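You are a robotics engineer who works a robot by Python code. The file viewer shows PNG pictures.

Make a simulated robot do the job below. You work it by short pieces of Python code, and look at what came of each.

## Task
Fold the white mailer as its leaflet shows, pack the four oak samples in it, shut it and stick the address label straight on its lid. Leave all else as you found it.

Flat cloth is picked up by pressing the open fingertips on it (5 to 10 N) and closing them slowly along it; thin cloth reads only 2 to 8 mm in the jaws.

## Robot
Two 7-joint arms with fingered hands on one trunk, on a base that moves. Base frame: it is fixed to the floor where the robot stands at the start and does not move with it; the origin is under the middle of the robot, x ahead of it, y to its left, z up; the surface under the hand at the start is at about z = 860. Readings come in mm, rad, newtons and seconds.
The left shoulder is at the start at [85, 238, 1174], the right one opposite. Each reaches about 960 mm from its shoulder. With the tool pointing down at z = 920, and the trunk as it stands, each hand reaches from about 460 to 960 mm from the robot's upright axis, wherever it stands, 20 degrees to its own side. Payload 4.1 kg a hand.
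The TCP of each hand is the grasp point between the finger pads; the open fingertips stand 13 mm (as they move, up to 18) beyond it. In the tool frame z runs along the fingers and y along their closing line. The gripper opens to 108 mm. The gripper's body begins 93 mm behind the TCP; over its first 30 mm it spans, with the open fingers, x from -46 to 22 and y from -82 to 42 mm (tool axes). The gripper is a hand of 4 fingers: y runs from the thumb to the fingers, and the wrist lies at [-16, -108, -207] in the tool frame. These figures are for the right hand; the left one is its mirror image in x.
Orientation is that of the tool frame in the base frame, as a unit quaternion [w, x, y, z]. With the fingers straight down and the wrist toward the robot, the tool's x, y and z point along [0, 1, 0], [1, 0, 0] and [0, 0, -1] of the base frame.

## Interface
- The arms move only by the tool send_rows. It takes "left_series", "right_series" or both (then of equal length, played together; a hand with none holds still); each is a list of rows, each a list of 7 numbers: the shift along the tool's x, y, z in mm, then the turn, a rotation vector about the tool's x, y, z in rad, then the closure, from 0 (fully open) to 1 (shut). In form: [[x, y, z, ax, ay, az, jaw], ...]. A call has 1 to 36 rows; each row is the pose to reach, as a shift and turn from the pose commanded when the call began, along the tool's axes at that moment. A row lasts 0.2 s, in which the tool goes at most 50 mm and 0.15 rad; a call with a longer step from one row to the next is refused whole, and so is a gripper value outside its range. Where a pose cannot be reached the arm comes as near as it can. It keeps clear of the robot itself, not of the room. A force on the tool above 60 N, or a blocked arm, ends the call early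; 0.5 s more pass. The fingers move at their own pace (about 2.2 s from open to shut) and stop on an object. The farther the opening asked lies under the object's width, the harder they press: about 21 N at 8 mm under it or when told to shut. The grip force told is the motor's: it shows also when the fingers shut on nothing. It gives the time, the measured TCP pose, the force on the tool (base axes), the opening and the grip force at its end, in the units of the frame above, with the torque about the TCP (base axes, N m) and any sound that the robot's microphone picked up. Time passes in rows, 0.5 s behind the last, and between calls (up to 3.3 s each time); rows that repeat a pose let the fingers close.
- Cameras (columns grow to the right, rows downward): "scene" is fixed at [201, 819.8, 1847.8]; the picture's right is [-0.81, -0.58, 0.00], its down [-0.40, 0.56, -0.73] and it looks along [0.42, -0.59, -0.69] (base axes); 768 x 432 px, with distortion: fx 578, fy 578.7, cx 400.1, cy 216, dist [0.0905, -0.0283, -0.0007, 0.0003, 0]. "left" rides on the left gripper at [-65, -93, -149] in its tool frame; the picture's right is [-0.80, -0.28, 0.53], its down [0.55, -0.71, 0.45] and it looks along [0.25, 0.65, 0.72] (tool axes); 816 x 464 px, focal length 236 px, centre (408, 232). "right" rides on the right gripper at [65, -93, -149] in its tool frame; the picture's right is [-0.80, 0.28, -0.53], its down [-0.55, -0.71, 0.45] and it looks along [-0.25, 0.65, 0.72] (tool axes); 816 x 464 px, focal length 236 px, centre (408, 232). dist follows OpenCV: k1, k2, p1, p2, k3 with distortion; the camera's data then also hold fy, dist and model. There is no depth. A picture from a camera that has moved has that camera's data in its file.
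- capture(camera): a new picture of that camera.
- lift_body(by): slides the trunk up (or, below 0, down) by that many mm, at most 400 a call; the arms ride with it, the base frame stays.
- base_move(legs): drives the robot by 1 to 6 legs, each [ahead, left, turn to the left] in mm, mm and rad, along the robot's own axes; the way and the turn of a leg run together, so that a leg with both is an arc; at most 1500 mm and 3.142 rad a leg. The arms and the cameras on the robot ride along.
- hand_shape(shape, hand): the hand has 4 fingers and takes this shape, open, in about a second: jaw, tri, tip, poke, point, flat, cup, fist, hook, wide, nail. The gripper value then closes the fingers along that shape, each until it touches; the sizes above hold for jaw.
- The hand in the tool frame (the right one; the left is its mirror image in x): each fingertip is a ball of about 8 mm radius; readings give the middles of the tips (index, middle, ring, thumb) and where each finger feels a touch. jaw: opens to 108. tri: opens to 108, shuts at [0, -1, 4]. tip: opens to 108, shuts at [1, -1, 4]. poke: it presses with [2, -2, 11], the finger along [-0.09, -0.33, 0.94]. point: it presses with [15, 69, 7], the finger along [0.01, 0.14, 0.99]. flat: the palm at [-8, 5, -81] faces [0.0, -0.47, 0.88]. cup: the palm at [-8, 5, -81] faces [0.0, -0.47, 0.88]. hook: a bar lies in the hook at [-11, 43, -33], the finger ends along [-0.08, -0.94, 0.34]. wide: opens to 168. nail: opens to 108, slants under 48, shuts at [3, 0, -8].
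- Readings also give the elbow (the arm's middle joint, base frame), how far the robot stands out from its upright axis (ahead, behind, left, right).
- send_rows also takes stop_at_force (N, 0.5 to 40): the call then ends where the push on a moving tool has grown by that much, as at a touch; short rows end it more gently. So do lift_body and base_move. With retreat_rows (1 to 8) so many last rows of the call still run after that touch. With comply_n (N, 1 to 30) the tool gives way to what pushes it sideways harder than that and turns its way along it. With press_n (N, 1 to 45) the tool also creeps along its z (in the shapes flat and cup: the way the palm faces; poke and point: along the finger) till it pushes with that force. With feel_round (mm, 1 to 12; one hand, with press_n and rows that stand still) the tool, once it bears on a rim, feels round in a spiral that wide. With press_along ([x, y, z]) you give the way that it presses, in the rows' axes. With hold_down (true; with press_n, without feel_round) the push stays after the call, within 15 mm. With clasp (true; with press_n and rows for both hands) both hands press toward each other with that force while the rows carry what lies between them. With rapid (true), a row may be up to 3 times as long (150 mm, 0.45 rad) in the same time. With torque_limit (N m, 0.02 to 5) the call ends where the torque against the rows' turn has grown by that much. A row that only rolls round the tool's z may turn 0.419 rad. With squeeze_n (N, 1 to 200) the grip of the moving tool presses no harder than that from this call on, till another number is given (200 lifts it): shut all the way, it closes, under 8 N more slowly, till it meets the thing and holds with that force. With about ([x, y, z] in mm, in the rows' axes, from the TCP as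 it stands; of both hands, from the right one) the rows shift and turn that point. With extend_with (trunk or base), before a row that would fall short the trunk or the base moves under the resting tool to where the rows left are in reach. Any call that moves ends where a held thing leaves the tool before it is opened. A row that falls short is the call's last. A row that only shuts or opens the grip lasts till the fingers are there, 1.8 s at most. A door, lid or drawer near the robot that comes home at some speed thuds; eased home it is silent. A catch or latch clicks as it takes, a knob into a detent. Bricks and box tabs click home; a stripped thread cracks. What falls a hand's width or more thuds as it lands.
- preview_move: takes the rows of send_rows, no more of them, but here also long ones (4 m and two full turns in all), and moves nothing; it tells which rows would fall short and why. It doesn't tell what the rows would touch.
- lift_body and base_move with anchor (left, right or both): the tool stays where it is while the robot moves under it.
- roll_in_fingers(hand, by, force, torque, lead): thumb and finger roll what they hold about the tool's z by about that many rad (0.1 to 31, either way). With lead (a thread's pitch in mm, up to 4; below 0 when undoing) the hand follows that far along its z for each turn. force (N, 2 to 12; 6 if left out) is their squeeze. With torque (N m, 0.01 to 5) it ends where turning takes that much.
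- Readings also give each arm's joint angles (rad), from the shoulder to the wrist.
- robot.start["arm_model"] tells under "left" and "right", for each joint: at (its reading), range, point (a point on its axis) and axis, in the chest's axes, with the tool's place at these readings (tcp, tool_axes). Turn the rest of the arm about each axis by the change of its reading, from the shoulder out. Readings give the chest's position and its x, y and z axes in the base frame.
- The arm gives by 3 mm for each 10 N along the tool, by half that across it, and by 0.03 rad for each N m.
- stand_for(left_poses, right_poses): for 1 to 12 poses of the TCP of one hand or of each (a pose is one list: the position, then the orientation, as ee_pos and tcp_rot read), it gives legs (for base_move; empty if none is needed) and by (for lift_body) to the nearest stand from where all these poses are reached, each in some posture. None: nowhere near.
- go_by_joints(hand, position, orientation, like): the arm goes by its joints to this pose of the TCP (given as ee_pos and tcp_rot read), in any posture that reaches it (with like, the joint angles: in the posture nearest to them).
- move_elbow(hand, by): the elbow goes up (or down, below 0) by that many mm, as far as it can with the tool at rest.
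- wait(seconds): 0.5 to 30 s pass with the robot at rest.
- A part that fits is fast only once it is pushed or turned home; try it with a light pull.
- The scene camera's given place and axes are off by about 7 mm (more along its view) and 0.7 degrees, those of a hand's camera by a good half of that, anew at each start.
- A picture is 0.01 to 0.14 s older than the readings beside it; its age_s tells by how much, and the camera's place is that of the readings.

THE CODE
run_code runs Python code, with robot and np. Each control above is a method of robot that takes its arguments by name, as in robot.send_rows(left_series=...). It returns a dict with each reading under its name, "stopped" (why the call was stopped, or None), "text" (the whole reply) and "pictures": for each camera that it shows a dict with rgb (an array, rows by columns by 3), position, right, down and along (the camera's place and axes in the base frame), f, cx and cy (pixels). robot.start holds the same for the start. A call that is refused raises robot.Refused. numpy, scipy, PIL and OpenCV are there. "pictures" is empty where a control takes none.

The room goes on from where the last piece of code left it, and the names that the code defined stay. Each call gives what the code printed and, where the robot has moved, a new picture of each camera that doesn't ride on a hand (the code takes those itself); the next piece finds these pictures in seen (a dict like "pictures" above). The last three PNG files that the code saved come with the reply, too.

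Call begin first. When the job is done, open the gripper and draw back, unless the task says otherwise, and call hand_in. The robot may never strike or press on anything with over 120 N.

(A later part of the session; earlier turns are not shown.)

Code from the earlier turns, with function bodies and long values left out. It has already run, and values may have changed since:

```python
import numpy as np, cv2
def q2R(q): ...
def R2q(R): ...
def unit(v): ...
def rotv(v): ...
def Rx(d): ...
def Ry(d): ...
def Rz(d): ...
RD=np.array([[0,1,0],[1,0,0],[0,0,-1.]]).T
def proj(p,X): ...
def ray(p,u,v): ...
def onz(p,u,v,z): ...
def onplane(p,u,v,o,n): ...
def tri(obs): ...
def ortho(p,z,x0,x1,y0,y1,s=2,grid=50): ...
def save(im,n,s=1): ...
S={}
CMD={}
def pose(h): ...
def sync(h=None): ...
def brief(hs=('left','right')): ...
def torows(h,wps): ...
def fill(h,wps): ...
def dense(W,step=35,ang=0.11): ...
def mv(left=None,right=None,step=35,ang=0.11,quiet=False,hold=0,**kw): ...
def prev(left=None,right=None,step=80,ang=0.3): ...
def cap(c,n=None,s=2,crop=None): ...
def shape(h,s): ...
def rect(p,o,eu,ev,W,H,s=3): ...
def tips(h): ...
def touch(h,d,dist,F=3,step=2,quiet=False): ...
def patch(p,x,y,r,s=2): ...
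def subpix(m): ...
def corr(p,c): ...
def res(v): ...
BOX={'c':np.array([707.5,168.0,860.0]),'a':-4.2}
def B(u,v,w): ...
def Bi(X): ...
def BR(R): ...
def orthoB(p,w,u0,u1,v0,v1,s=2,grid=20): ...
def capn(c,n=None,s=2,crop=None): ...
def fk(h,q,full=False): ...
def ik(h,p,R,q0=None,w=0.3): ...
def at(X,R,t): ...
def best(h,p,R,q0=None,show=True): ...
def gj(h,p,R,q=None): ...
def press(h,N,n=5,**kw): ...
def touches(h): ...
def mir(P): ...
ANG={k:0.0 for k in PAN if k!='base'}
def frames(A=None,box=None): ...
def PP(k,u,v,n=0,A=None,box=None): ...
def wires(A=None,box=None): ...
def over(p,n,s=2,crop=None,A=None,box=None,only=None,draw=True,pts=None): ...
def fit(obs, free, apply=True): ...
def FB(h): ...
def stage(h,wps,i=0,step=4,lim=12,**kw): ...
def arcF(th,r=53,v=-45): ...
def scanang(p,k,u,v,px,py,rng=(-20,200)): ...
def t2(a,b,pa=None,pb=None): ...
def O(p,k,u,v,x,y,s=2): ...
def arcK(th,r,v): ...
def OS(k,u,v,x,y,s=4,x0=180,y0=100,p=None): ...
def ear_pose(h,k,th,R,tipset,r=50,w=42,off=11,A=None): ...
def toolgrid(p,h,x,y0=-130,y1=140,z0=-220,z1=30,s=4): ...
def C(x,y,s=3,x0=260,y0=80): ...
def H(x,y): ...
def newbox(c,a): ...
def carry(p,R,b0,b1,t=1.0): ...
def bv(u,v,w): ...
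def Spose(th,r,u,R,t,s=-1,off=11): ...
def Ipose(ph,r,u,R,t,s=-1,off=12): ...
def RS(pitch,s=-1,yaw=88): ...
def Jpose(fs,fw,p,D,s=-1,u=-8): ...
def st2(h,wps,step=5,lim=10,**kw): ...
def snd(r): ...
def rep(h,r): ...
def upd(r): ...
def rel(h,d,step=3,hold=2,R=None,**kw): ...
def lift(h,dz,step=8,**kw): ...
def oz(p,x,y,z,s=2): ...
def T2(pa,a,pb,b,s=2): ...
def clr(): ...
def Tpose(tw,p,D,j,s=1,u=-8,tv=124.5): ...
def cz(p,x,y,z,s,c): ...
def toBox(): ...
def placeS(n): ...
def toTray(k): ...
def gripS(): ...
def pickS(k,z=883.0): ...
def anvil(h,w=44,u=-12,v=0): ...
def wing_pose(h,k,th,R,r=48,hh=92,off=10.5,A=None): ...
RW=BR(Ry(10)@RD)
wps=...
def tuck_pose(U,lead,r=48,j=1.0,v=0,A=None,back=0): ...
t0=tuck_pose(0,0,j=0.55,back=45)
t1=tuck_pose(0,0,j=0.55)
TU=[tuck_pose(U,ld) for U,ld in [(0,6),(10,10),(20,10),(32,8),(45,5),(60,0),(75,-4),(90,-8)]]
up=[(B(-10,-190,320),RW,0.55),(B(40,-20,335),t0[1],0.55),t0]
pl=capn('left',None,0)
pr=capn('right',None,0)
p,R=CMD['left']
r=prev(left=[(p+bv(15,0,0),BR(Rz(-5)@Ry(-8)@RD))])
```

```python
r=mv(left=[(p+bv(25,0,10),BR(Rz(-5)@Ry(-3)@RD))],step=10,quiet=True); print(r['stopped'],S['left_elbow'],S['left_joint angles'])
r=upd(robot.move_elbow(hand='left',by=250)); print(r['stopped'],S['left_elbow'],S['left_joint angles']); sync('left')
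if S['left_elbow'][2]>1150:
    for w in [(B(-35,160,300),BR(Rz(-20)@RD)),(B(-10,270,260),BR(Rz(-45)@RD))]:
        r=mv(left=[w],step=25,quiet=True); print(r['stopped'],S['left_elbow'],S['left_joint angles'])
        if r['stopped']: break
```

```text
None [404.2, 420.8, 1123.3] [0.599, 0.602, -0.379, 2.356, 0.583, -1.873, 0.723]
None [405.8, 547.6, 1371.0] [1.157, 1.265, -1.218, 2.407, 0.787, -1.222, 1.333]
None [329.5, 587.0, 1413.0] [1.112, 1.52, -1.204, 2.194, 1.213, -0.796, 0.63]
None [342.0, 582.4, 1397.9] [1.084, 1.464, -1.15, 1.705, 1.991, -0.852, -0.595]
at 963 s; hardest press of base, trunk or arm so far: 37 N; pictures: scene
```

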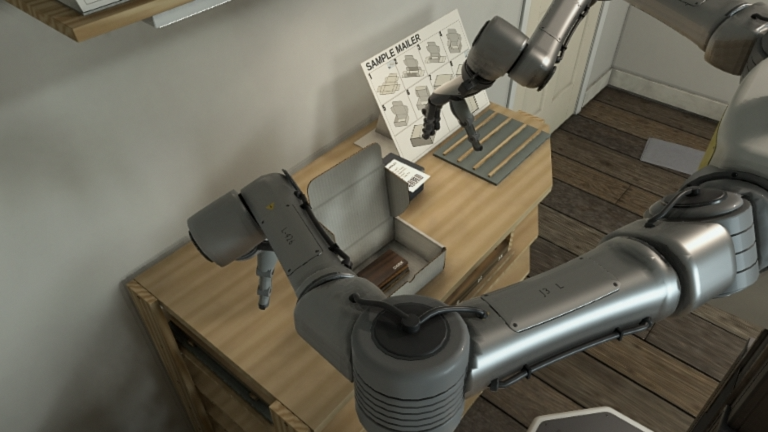

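```python
sync()
r=prev(right=up+[t1]+TU)
if 'every row' in r['text']:
    r=mv(right=up,step=30,hold=2); print(S['right_elbow'])
pl=capn('left',None,0); over(pl,'l',2); pr=capn('right',None,0); over(pr,'r',2)
```

```text
every row is in reach
right fingertips at the last pose, as now bent (base frame): [[773.0, 149.0, 1142.0], [770.0, 131.0, 1142.0], [765.0, 113.0, 1145.0], [734.0, 139.0, 1026.0]]
right p [ 817.9  134.6 1170.5] F [-0.1, 0.6, 0.6] M [-0.04, -0.01, -0.02] w 48.2 g 0.1 cmd-err [-1.6 -0.2  0.8] 0.006
  | right joints allow a turn about the tool's z of: [0.698, -1.571] / hardest press of base, trunk or arm so far: 37 N / stops so far: 1
[556.2, -168.0, 1405.6]
at 966 s; hardest press of base, trunk or arm so far: 37 N; pictures: scene, l.png, r.png
```

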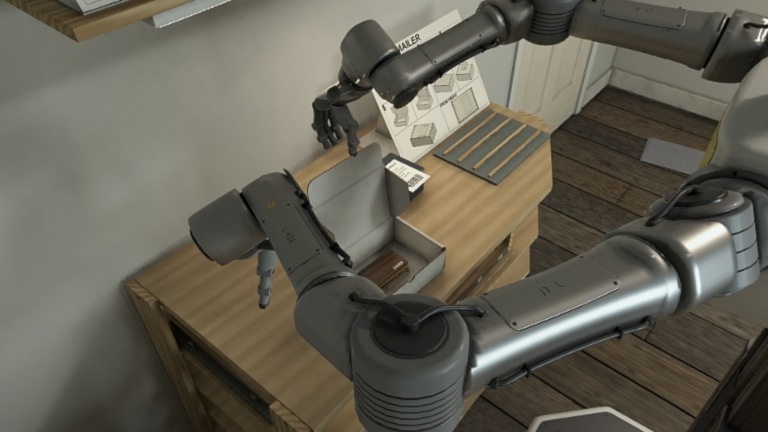

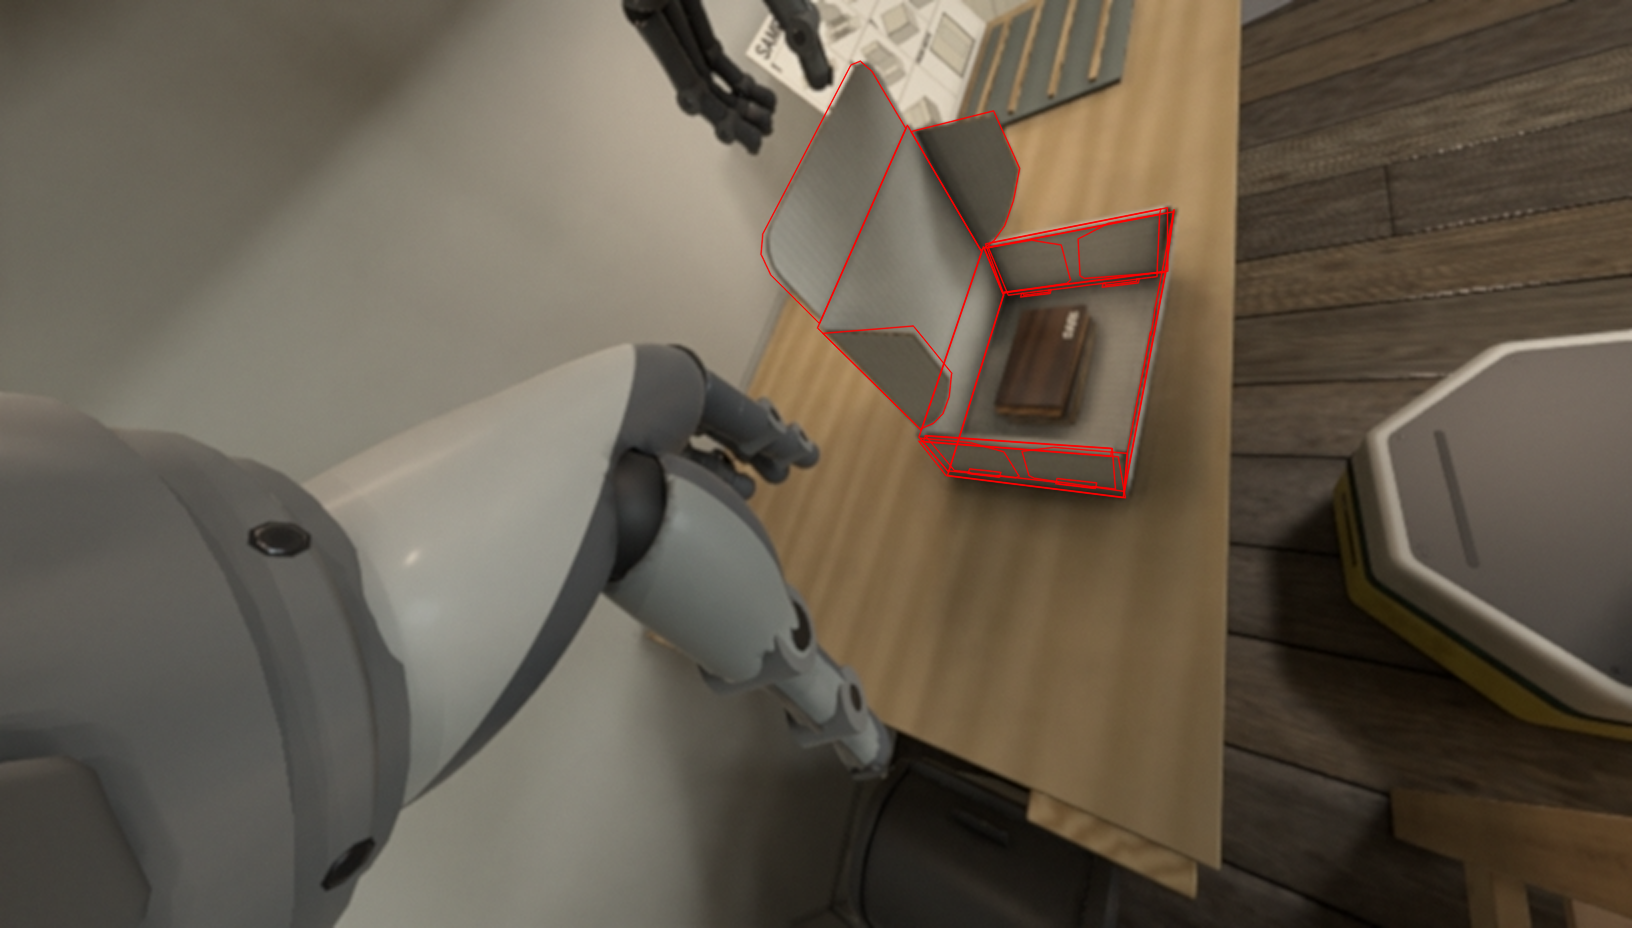

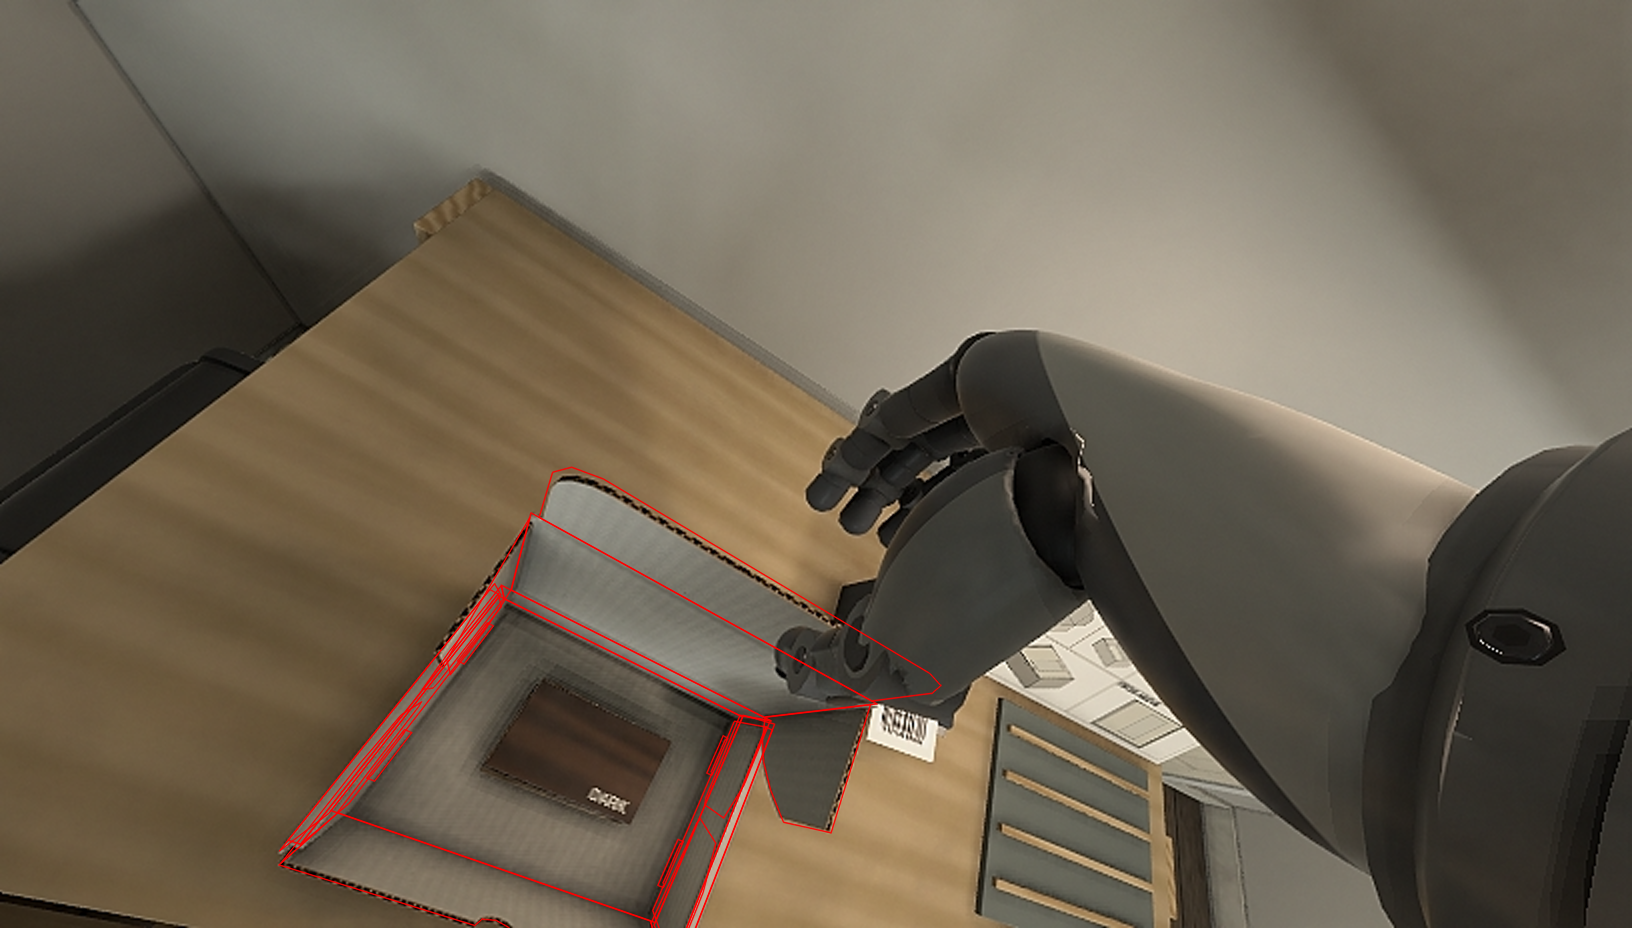

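```python
ANG['L']=-5.8
def tp(U,ld,**k):
    p,R,j=tuck_pose(U,ld,**k); return (p,R@Rz(-5),j)
TU=[tp(U,ld) for U,ld in [(0,6),(10,10),(20,10),(32,8),(45,5),(60,0),(75,-4),(90,-8)]]
r=mv(right=[tp(0,0,j=0.55)],step=10,hold=1,quiet=True)
r=mv(right=[(None,None,0.85),(None,None,1.0)],hold=4,quiet=True,squeeze_n=200); rep('right',r); print(touches('right'))
for w in TU[:5]:
    r=mv(right=[w],step=4,ang=0.06,hold=1,quiet=True); rep('right',r)
    if r['stopped'] or np.linalg.norm(S['right_force'])>16: break
pl=capn('left',None,0); over(pl,'l',3,crop=(300,0,640,280),A={'U':45})
```

```text
mid [108.7  -9.5 263. ] th [ 95.5   0.5 265.4] F [-0.4 -0.2 -1.2] w 0.3 g 21.1  ['hardest press of base, trunk or arm so far: 37 N', 'stops so far: 1']
[[103.4, 10.1, 263.4], [103.1, -10.0, 263.9], [103.4, -28.5, 266.8], [100.7, 1.0, 265.3]]
mid [108.4 -12.  263.9] th [ 95.1  -1.9 264.9] F [-0.1 -0.3 -0.4] w 0.3 g 20.6  ['hardest press of base, trunk or arm so far: 37 N', 'stops so far: 1']
mid [103.5 -11.  266.2] th [ 89.7  -0.5 264.8] F [ 0.1 -1.5  0.9] w 0.3 g 21.4  ['hardest press of base, trunk or arm so far: 37 N', 'stops so far: 1']
mid [ 93.6  -9.5 267. ] th [ 80.3   1.  263.2] F [0.8 1.1 5. ] w 0.3 g 20.8  ['hardest press of base, trunk or arm so far: 37 N', 'stops so far: 1']
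mid [ 82.3  -8.7 266.8] th [ 69.4   1.7 260.6] F [ 0.4 -0.   6.4] w 0.3 g 20.9  ['hardest press of base, trunk or arm so far: 37 N', 'stops so far: 1']
mid [ 72.8  -9.7 264.5] th [ 60.7   0.3 257.3] F [-1.2 -1.2 12.3] w 0.3 g 20.6  ['hardest press of base, trunk or arm so far: 37 N', 'stops so far: 1']
at 978 s; hardest press of base, trunk or arm so far: 37 N; pictures: scene, l.png
```

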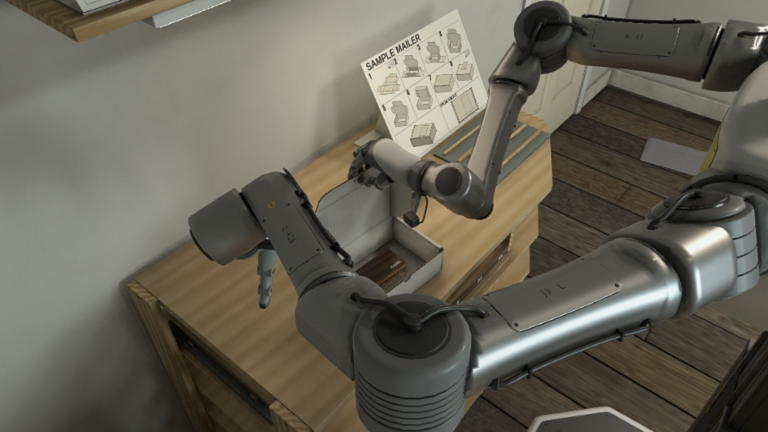

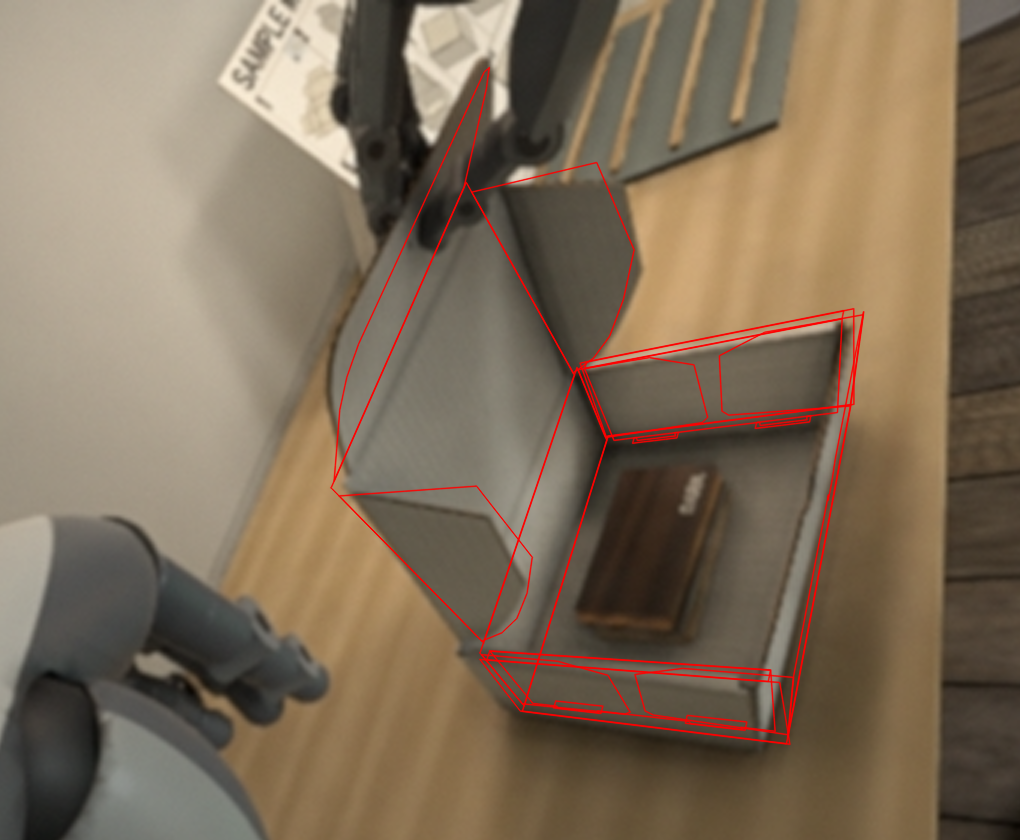

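```python
def OC(p,k,u,v,x,y,s,c): return (p,k,u,v,c[0]+(x+.5)/s-.5,c[1]+(y+.5)/s-.5)
c=(300,0)
obs=[OC(pl,*a,3,c) for a in [('Wl',262,167.5,490,517),('Wl',209,167.5,527,583),('Wr',262,-167.5,620,183),('Wr',209,-167.5,641,268),('L',289,105,347,484),('K',145,112,464,651),('Sr',-75.5,-186.5,843,322),('Sl',-75.5,186.5,760,690),('U',350,-95,487,60),('U',350,95,331,385),('base',-74,116,762,746)]]
ANG['U']=22
fit(obs,['x','y','a','L','U','Wl'])
over(pl,'l',3,crop=(300,0,640,280))
Rk,t=frames()['U']; T=tips('right'); print('tips in tuck frame',np.round((T-t)@Rk,1)); print(np.round(Bi(CMD['right'][0]),1),np.round(Bi(pose('right')[0]),1))
```

```text
{'x': 711.3, 'y': 154.8, 'a': -8.7, 'L': 1.3, 'U': 28.3, 'Wl': 92.9} res [-0.3 -0.4  1.4  0.7 -1.3 -2.7 -0.4 -0.6 -1.9  2.6  0.1  2.5 -1.2 -0.7
 -1.8  1.1 -0.  -1.9  1.1 -4.2  0.9  2.2]
tips in tuck frame [[335.8   0.4 -10. ]
 [336.2 -14.6 -10.8]
 [338.7 -30.6  -9.9]
 [335.5  -4.8   3.3]]
[ 58.8  -5.  258. ] [ 57.6  -4.9 262.7]
at 978 s; hardest press of base, trunk or arm so far: 37 N; pictures: l.png
```

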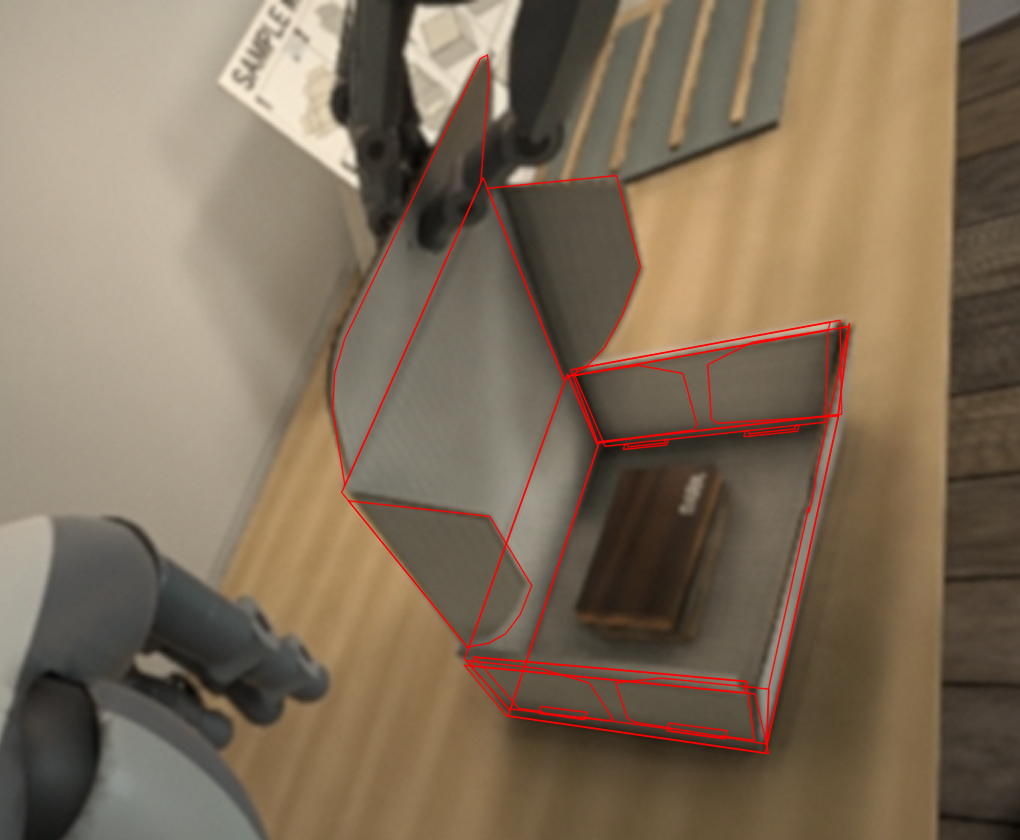

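```python
for U,ld,dz in [(40,8,-4),(52,4,-3),(65,0,-2)]:
    p,R,j=tp(U,ld,r=47,v=-5,A={'L':0})
    r=mv(right=[(p+[0,0,dz],R,j)],step=3,ang=0.06,hold=1,quiet=True); T=Bi(tips('right')); print(U,np.round(T[1]),FB('right'),S['right_moment'],r['stopped'])
    if r['stopped'] or np.linalg.norm(S['right_force'])>17: break
pl=capn('left',None,0); over(pl,'l',3,crop=(300,0,640,280),A={'U':U,'L':0})
```

```text
40 [ 58. -13. 264.] [-1.7  0.5 12.6] [-0.21, 0.05, 0.09] None
52 [ 48. -15. 255.] [-1.4 -1.5  8. ] [-0.01, 0.01, -0.08] None
65 [ 42. -16. 247.] [-2.   1.1  7.6] [0.0, -0.01, -0.07] None
at 983 s; hardest press of base, trunk or arm so far: 37 N; pictures: scene, l.png
```

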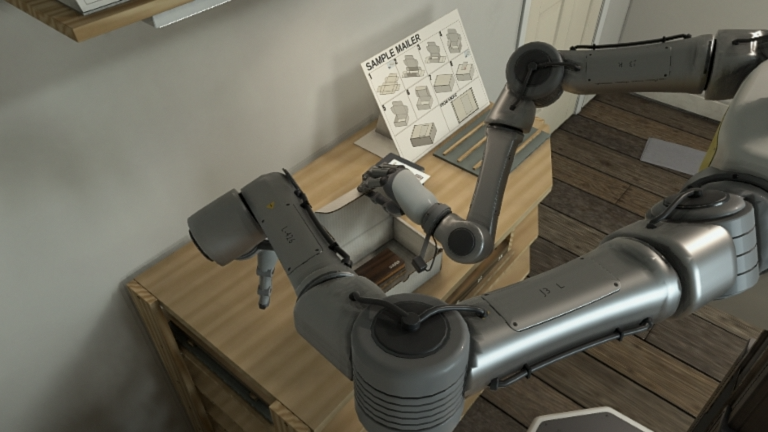

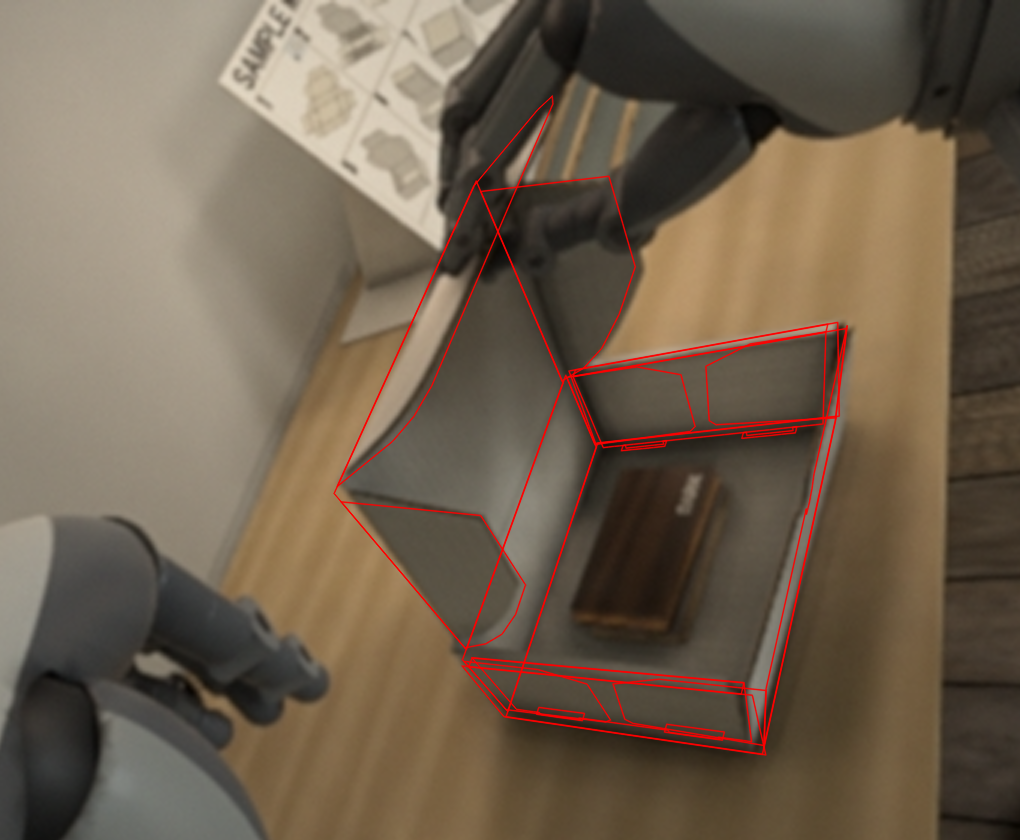

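```python
for U,ld,dz in [(78,-5,-2),(91,-11,-2)]:
    p,R,j=tp(U,ld,r=47,v=-5,A={'L':0})
    r=mv(right=[(p+[0,0,dz],R,j)],step=3,ang=0.06,hold=2,quiet=True); T=Bi(tips('right')); print(U,np.round(T[1]),FB('right'),S['right_moment'],r['stopped'],S['right_elbow'])
    if r['stopped'] or np.linalg.norm(S['right_force'])>17: break
pl=capn('left',None,0); over(pl,'l0',3,crop=(300,0,640,280),A={'U':U,'L':0})
for U,ld in [(78,-5),(65,0)]:
    r=mv(right=[tp(U,ld,r=47,v=-5,A={'L':-1})],step=4,ang=0.08,hold=1,quiet=True); print(U,FB('right'))
r=mv(right=[(None,None,0.5)],hold=4,quiet=True); sync('right')
p,R=CMD['right']
r=mv(right=[(p-R[:,2]*45,R)],step=12,quiet=True); print(r['stopped'])
pl=capn('left',None,0); over(pl,'l',3,crop=(300,0,640,280),A={'U':55,'L':-2}); pr=capn('right',None,0); over(pr,'r',2,A={'U':55,'L':-2})
```

```text
78 [ 36. -14. 236.] [-1.1 -2.   5.1] [-0.03, -0.02, 0.0] None [528.5, -124.7, 1253.0]
91 [ 35. -15. 224.] [-1.3  0.3  4.1] [-0.04, -0.05, 0.01] None [510.0, -123.3, 1213.3]
78 [-0.4 -0.7  2.6]
65 [0.4 0.4 1.5]
None
at 993 s; hardest press of base, trunk or arm so far: 37 N; pictures: scene, l0.png, l.png, r.png
```

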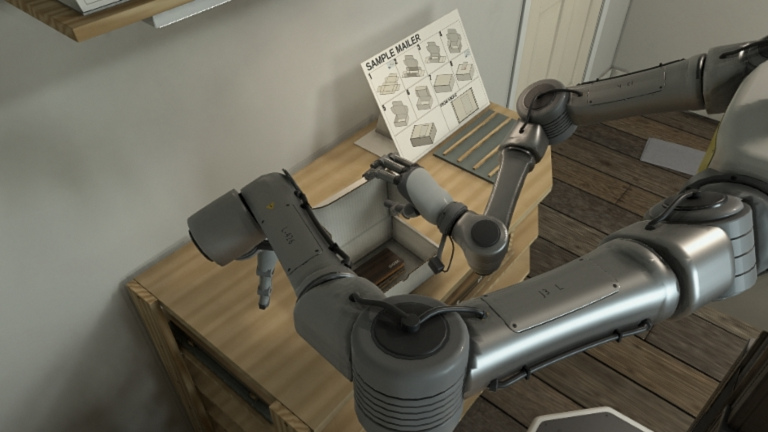

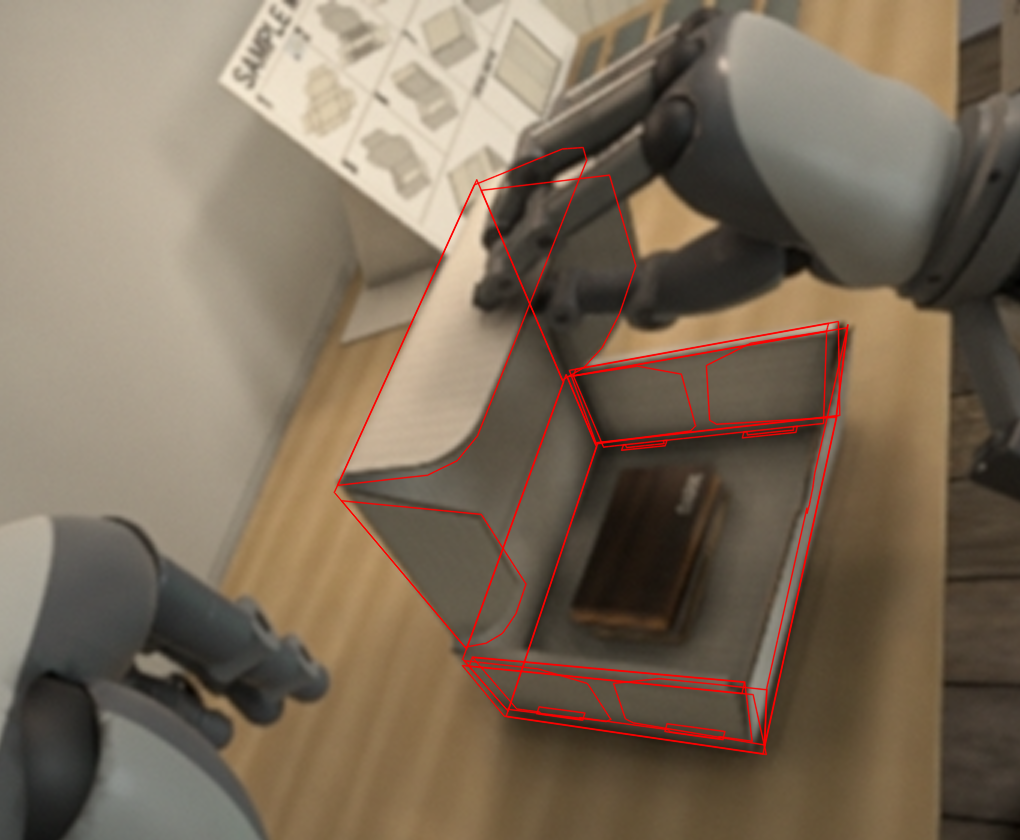

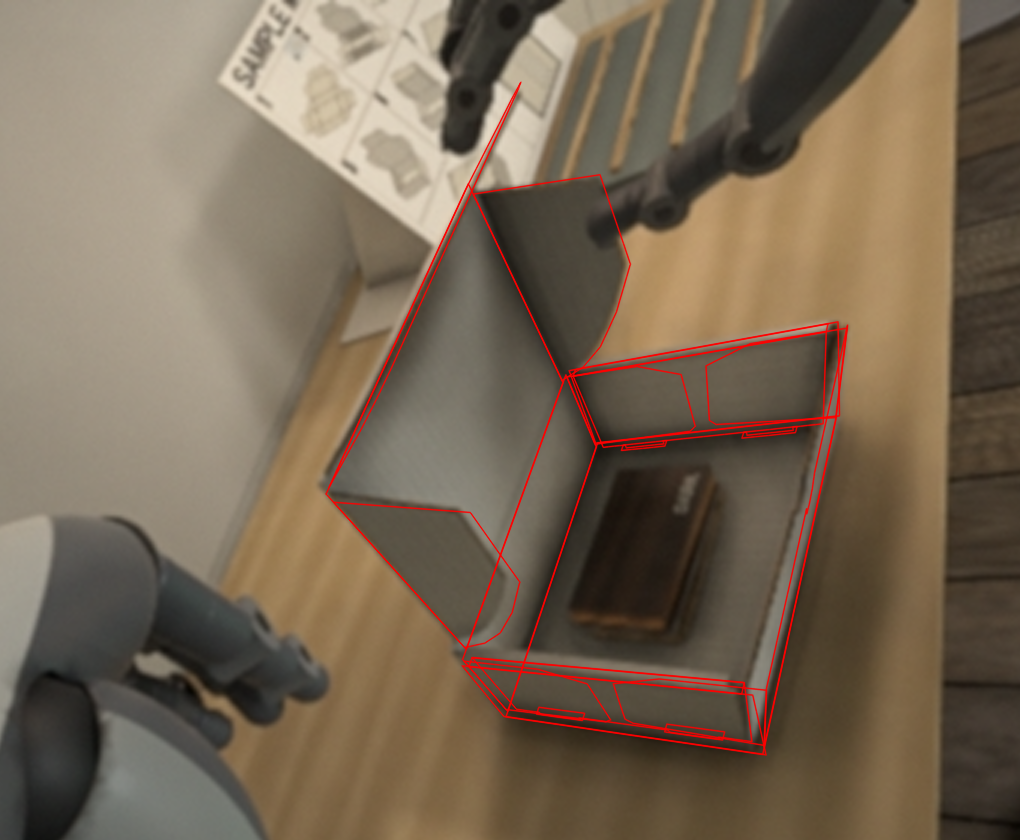

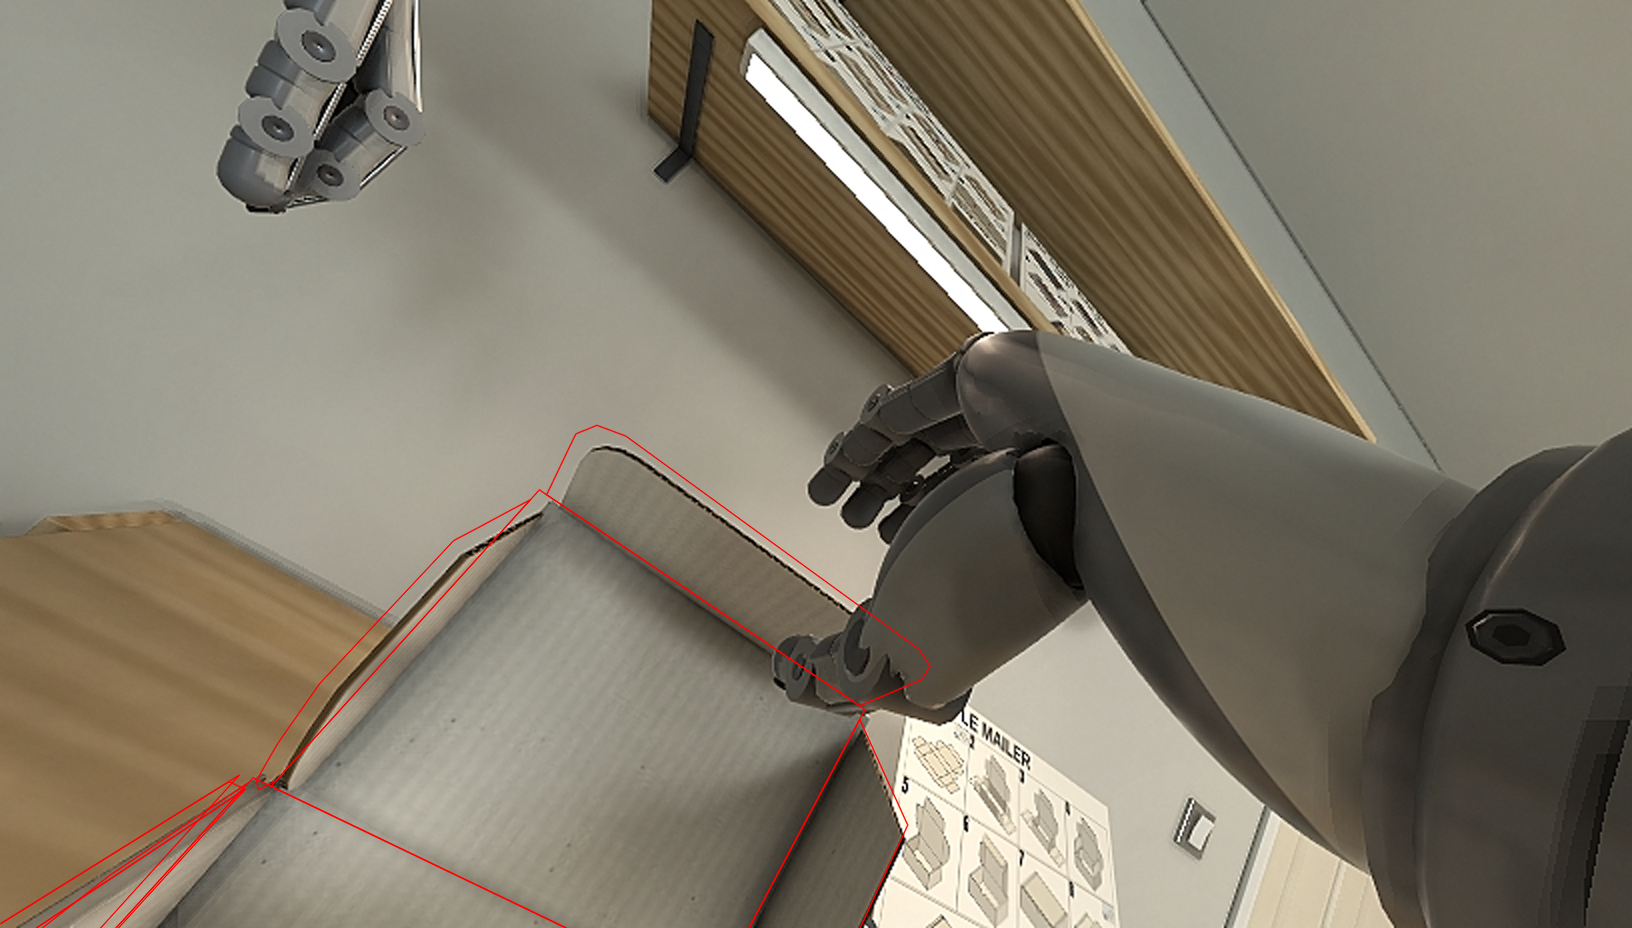

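```python
ANG['U']=55
obs=[OC(pl,*a,3,c) for a in [('Wl',262,167.5,468,513),('Wl',209,167.5,505,580),('Wr',262,-167.5,598,178),('Wr',209,-167.5,628,266),('L',289,105,327,487),('K',145,112,458,652),('Sr',-75.5,-186.5,840,323),('Sl',-75.5,186.5,757,690),('base',-74,116,760,746)]]
obs+=[O(pr,'L',289,105,551,503),O(pr,'U',355,83,622,449),O(pr,'Wl',262,167.5,465,556),O(pr,'K',145,112,256,782),O(pr,'L',289,-105,868,712),O(pr,'Wr',262,-167.5,905,832)]
fit(obs,['x','y','a','K','L','U','Wl','Wr'])
p,R=CMD['right']
r=mv(right=[(B(-10,-10,330),BR(Ry(-25)@RD),0.2),(B(-20,-10,340),BR(Ry(5)@RD),0.2)],step=25,quiet=True); print(r['stopped'],S['right_elbow'])
pr=capn('right',None,0); over(pr,'r',3,crop=(100,150,560,464))
```

```text
{'x': 709.8, 'y': 152.0, 'a': -8.9, 'K': 85.4, 'L': 1.3, 'U': 59.9, 'Wl': 94.1, 'Wr': 86.6} res [ 1.3 -2.6  4.8 -1.6  0.7 -0.8  0.4 -0.3  0.1  0.3  0.7  0.7  0.6 -1.9
 -0.7 -0.1  1.5  1.2 -3.  -4.8  0.1  0.1 -0.6 -3.3  4.8 -2.   0.4  0.
  0.8 -2.5]
None [552.5, -198.5, 1455.8]
at 997 s; hardest press of base, trunk or arm so far: 37 N; pictures: scene, r.png
```

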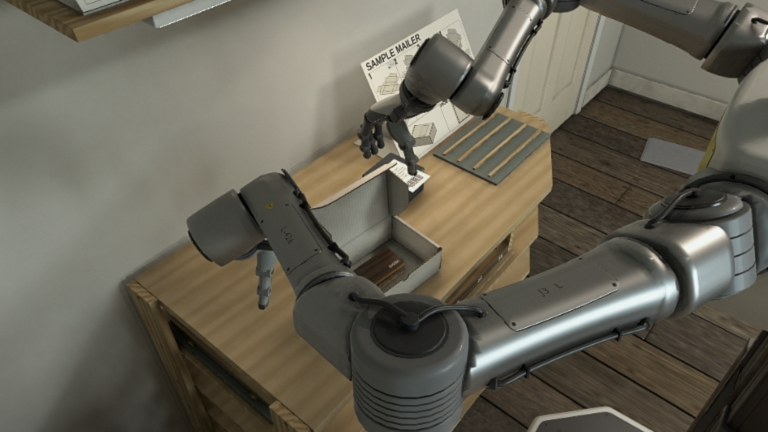

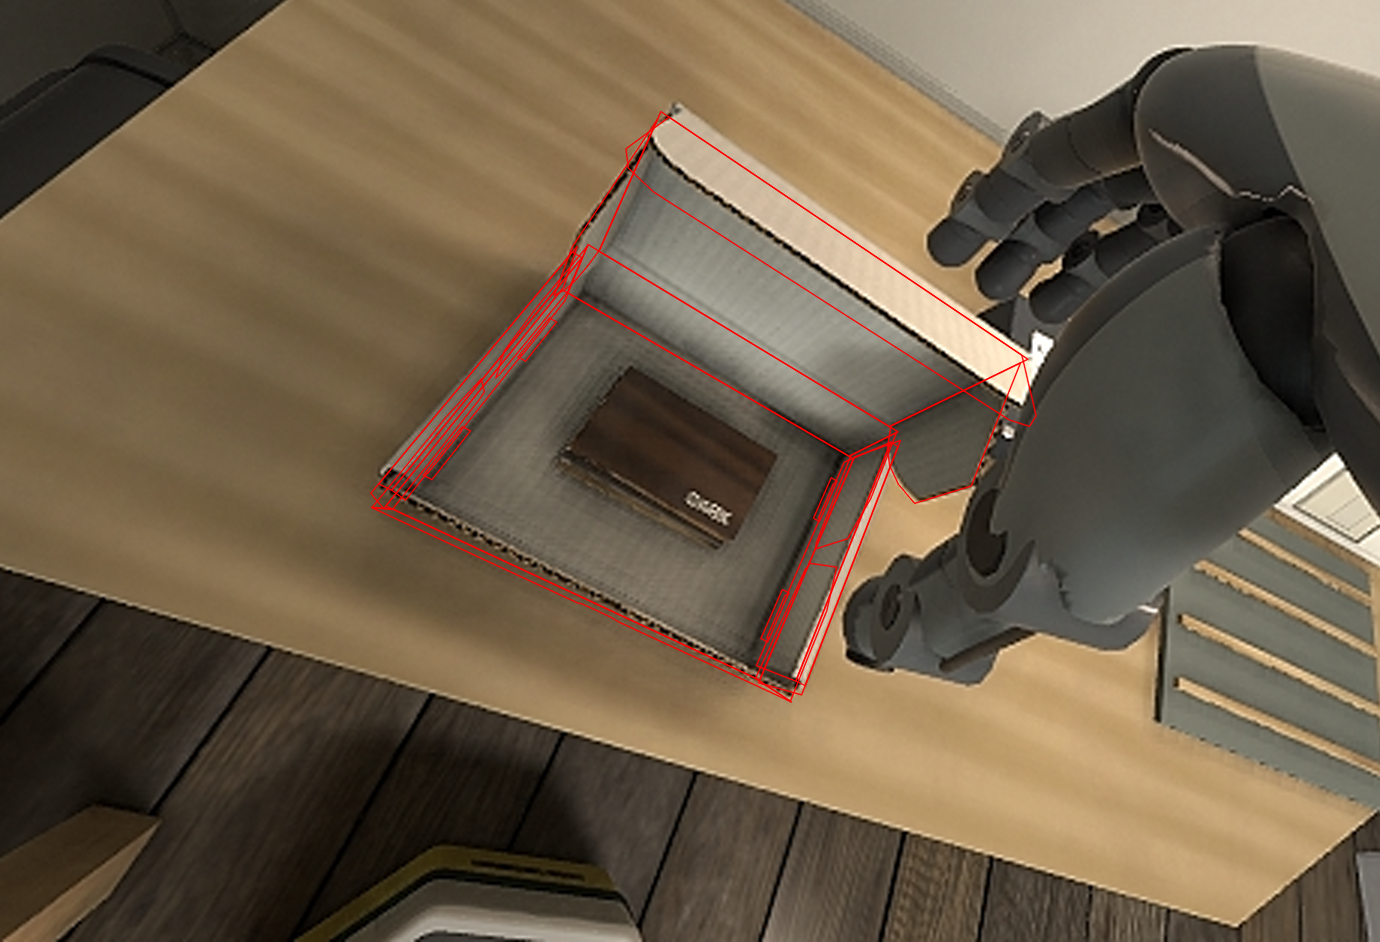

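```python
c2=(100,150)
obs2=obs+[OC(pr,*a,3,c2) for a in [('Sl',-75.5,186.5,385,469),('F',-145,112,384,486),('F',-145,-112,789,693),('L',289,105,675,108),('base',74,-107.5,848,455),('base',74,107.5,580,293),('Sr',-75.5,-186.5,799,680),('U',355,83,672,156)]]
fit(obs2,['x','y','a','K','L','U','Wl','Wr','F'])
over(pr,'r',3,crop=(100,150,560,464))
def close_pose(lam,U,rl=42,rt=40,v=45,extra=0,K=None,offl=10.0,offt=9.5):
    K=K or ANG['K']; A={'K':K,'L':180-lam-K,'U':U}; T=frames(A)
    F=T['L'][0]@np.array([289-rl,v,-offl])+T['L'][1]; Th=T['U'][0]@np.array([289+rt,v,-offt-extra])+T['U'][1]
    d=Bi(F)-Bi(Th); D=np.hypot(d[0],d[2]); pitch=np.degrees(np.arctan2(d[2],d[0]))
    j=float(np.clip((122.5-D)/105.5,0,1)); R=BR(Ry(-pitch)@RD)
    P=F-R@np.array([0,61.5-53.5*j,4.0])
    return (P,R,j)
for lam,U in [(93,58),(80,65),(65,72),(50,80),(38,90),(29,97),(22,97)]:
    p,R,j=close_pose(lam,U); A={'L':180-lam-ANG['K'],'U':U}
    print(lam,U,np.round(p),'pitch',round(np.degrees(np.arctan2(-(Rz(-BOX['a'])@R)[0,2],-R[2,2]))),'j',round(j,2),'wrist',np.round(p+R@np.array([-16,-108,-207])),'tuck tip',np.round(Bi(PP('U',355,0,-2.7,A)),1))
print('wall top inner',Bi(PP('F',-145,50)), S['chest position'])
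```

```text
{'x': 713.2, 'y': 152.0, 'a': -9.6, 'K': 89.2, 'L': -3.6, 'U': 55.8, 'Wl': 93.7, 'Wr': 87.1, 'F': 87.5} res [-0.8 -2.7  3.5 -1.7  0.6 -1.4  1.  -0.9 -1.3  0.1  0.7  0.4 -1.  -1.
 -4.8  0.4 -2.1  1.5 -1.8 -4.4  4.6 -3.7  1.1 -5.7  5.6 -2.   0.8  0.2
  1.1 -4.1 -3.2  4.2 -0.9  0.9  1.4 -1.1 -3.4 -0.  -1.  -1.5 -0.6 -0.7
  0.5  3.1 -2.4  5.8]
93 58 [ 796.  184. 1073.] pitch 64 j 0.39 wrist [ 931.  145. 1260.] tuck tip [ 30.    0.  257.6]
80 65 [ 764.  189. 1068.] pitch 48 j 0.41 wrist [ 841.  160. 1287.] tuck tip [-13.1  -0.  235.2]
65 72 [ 730.  195. 1053.] pitch 30 j 0.42 wrist [ 735.  178. 1286.] tuck tip [-51.7   0.  198.8]
50 80 [ 702.  200. 1029.] pitch 11 j 0.45 wrist [ 632.  195. 1253.] tuck tip [-76.1  -0.  153.3]
38 90 [ 686.  202. 1005.] pitch -6 j 0.48 wrist [ 556.  208. 1199.] tuck tip [-81.2   0.  112. ]
29 97 [678. 204. 985.] pitch -19 j 0.51 wrist [ 510.  216. 1147.] tuck tip [-78.2  -0.   83.3]
22 97 [673. 204. 970.] pitch -26 j 0.51 wrist [ 486.  220. 1110.] tuck tip [-78.2   0.   64.6]
wall top inner [-77.06590787  50.          73.6337734 ] [95.1, 3.6, 1352.3]
at 997 s; hardest press of base, trunk or arm so far: 37 N; pictures: r.png
```

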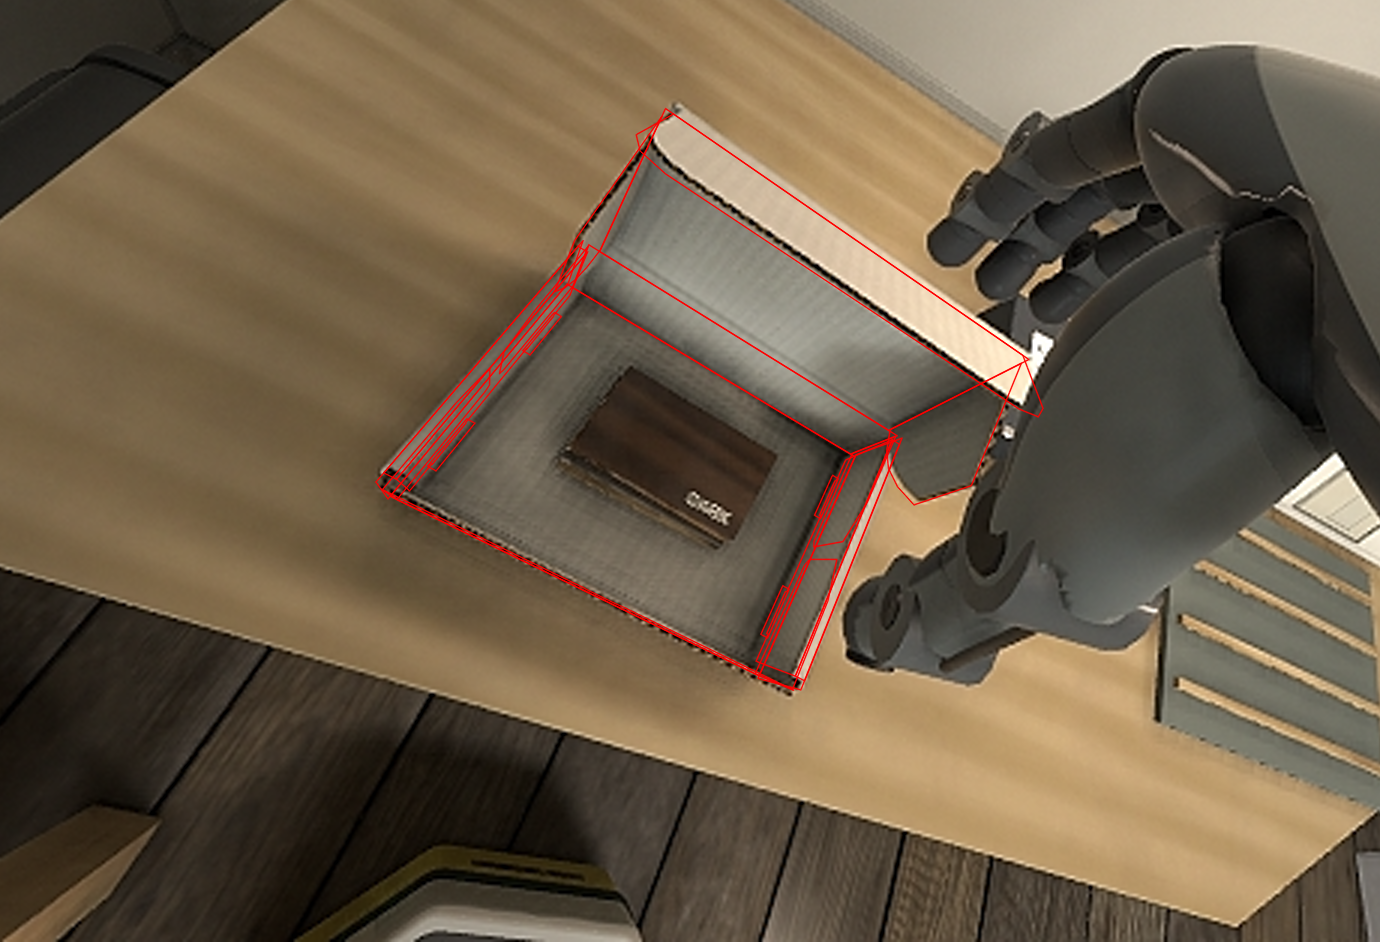

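```python
ANG['K']=88; ANG['L']=-2.4; ANG['F']=86.5
r=upd(robot.base_move(legs=[[50,0,0]])); sync(); print(r['stopped'],S['robot x, y, heading'],S['left_elbow'])
shape('left','flat')
tIL=np.array([-12.3,102,-24])
RB=BR(Rz(-99)@Ry(14)@RD)
bs=[at(B(70,215,230),BR(Rz(-70)@Ry(8)@RD),tIL),at(B(115,175,150),RB,tIL),at(B(115,72,36),RB,tIL),at(B(98,72,36),RB,tIL)]
r=prev(left=bs)
if 'every row' in r['text']:
    for w in bs:
        r=mv(left=[w],step=22,quiet=True); print(r['stopped'],S['left_elbow'],np.round(Bi(tips('left')[0])))
        if r['stopped']: break
pl=capn('left',None,0); over(pl,'l',2)
```

```text
None [138.2, -3.7, -0.004] [394.5, 580.5, 1399.2]
left flat [[-12.9, 103.4, -24.7], [11.2, 108.7, -14.6], [33.9, 100.7, -20.7], [-14.4, 51.6, -26.8]] None
left hand would fall short: row 4, 5, 6 (row 4: the arm is stretched; short by 20.0 mm and 0.087 rad; another posture of the arm reaches the last pose; with extend_with the robot looks for a place from which the rows are in reach)
left fingertips at the last pose, as now bent (base frame): [[821.0, 205.0, 897.0], [842.0, 194.0, 887.0], [866.0, 192.0, 894.0], [836.0, 253.0, 912.0]]
at 999 s; hardest press of base, trunk or arm so far: 37 N; pictures: scene, l.png
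```

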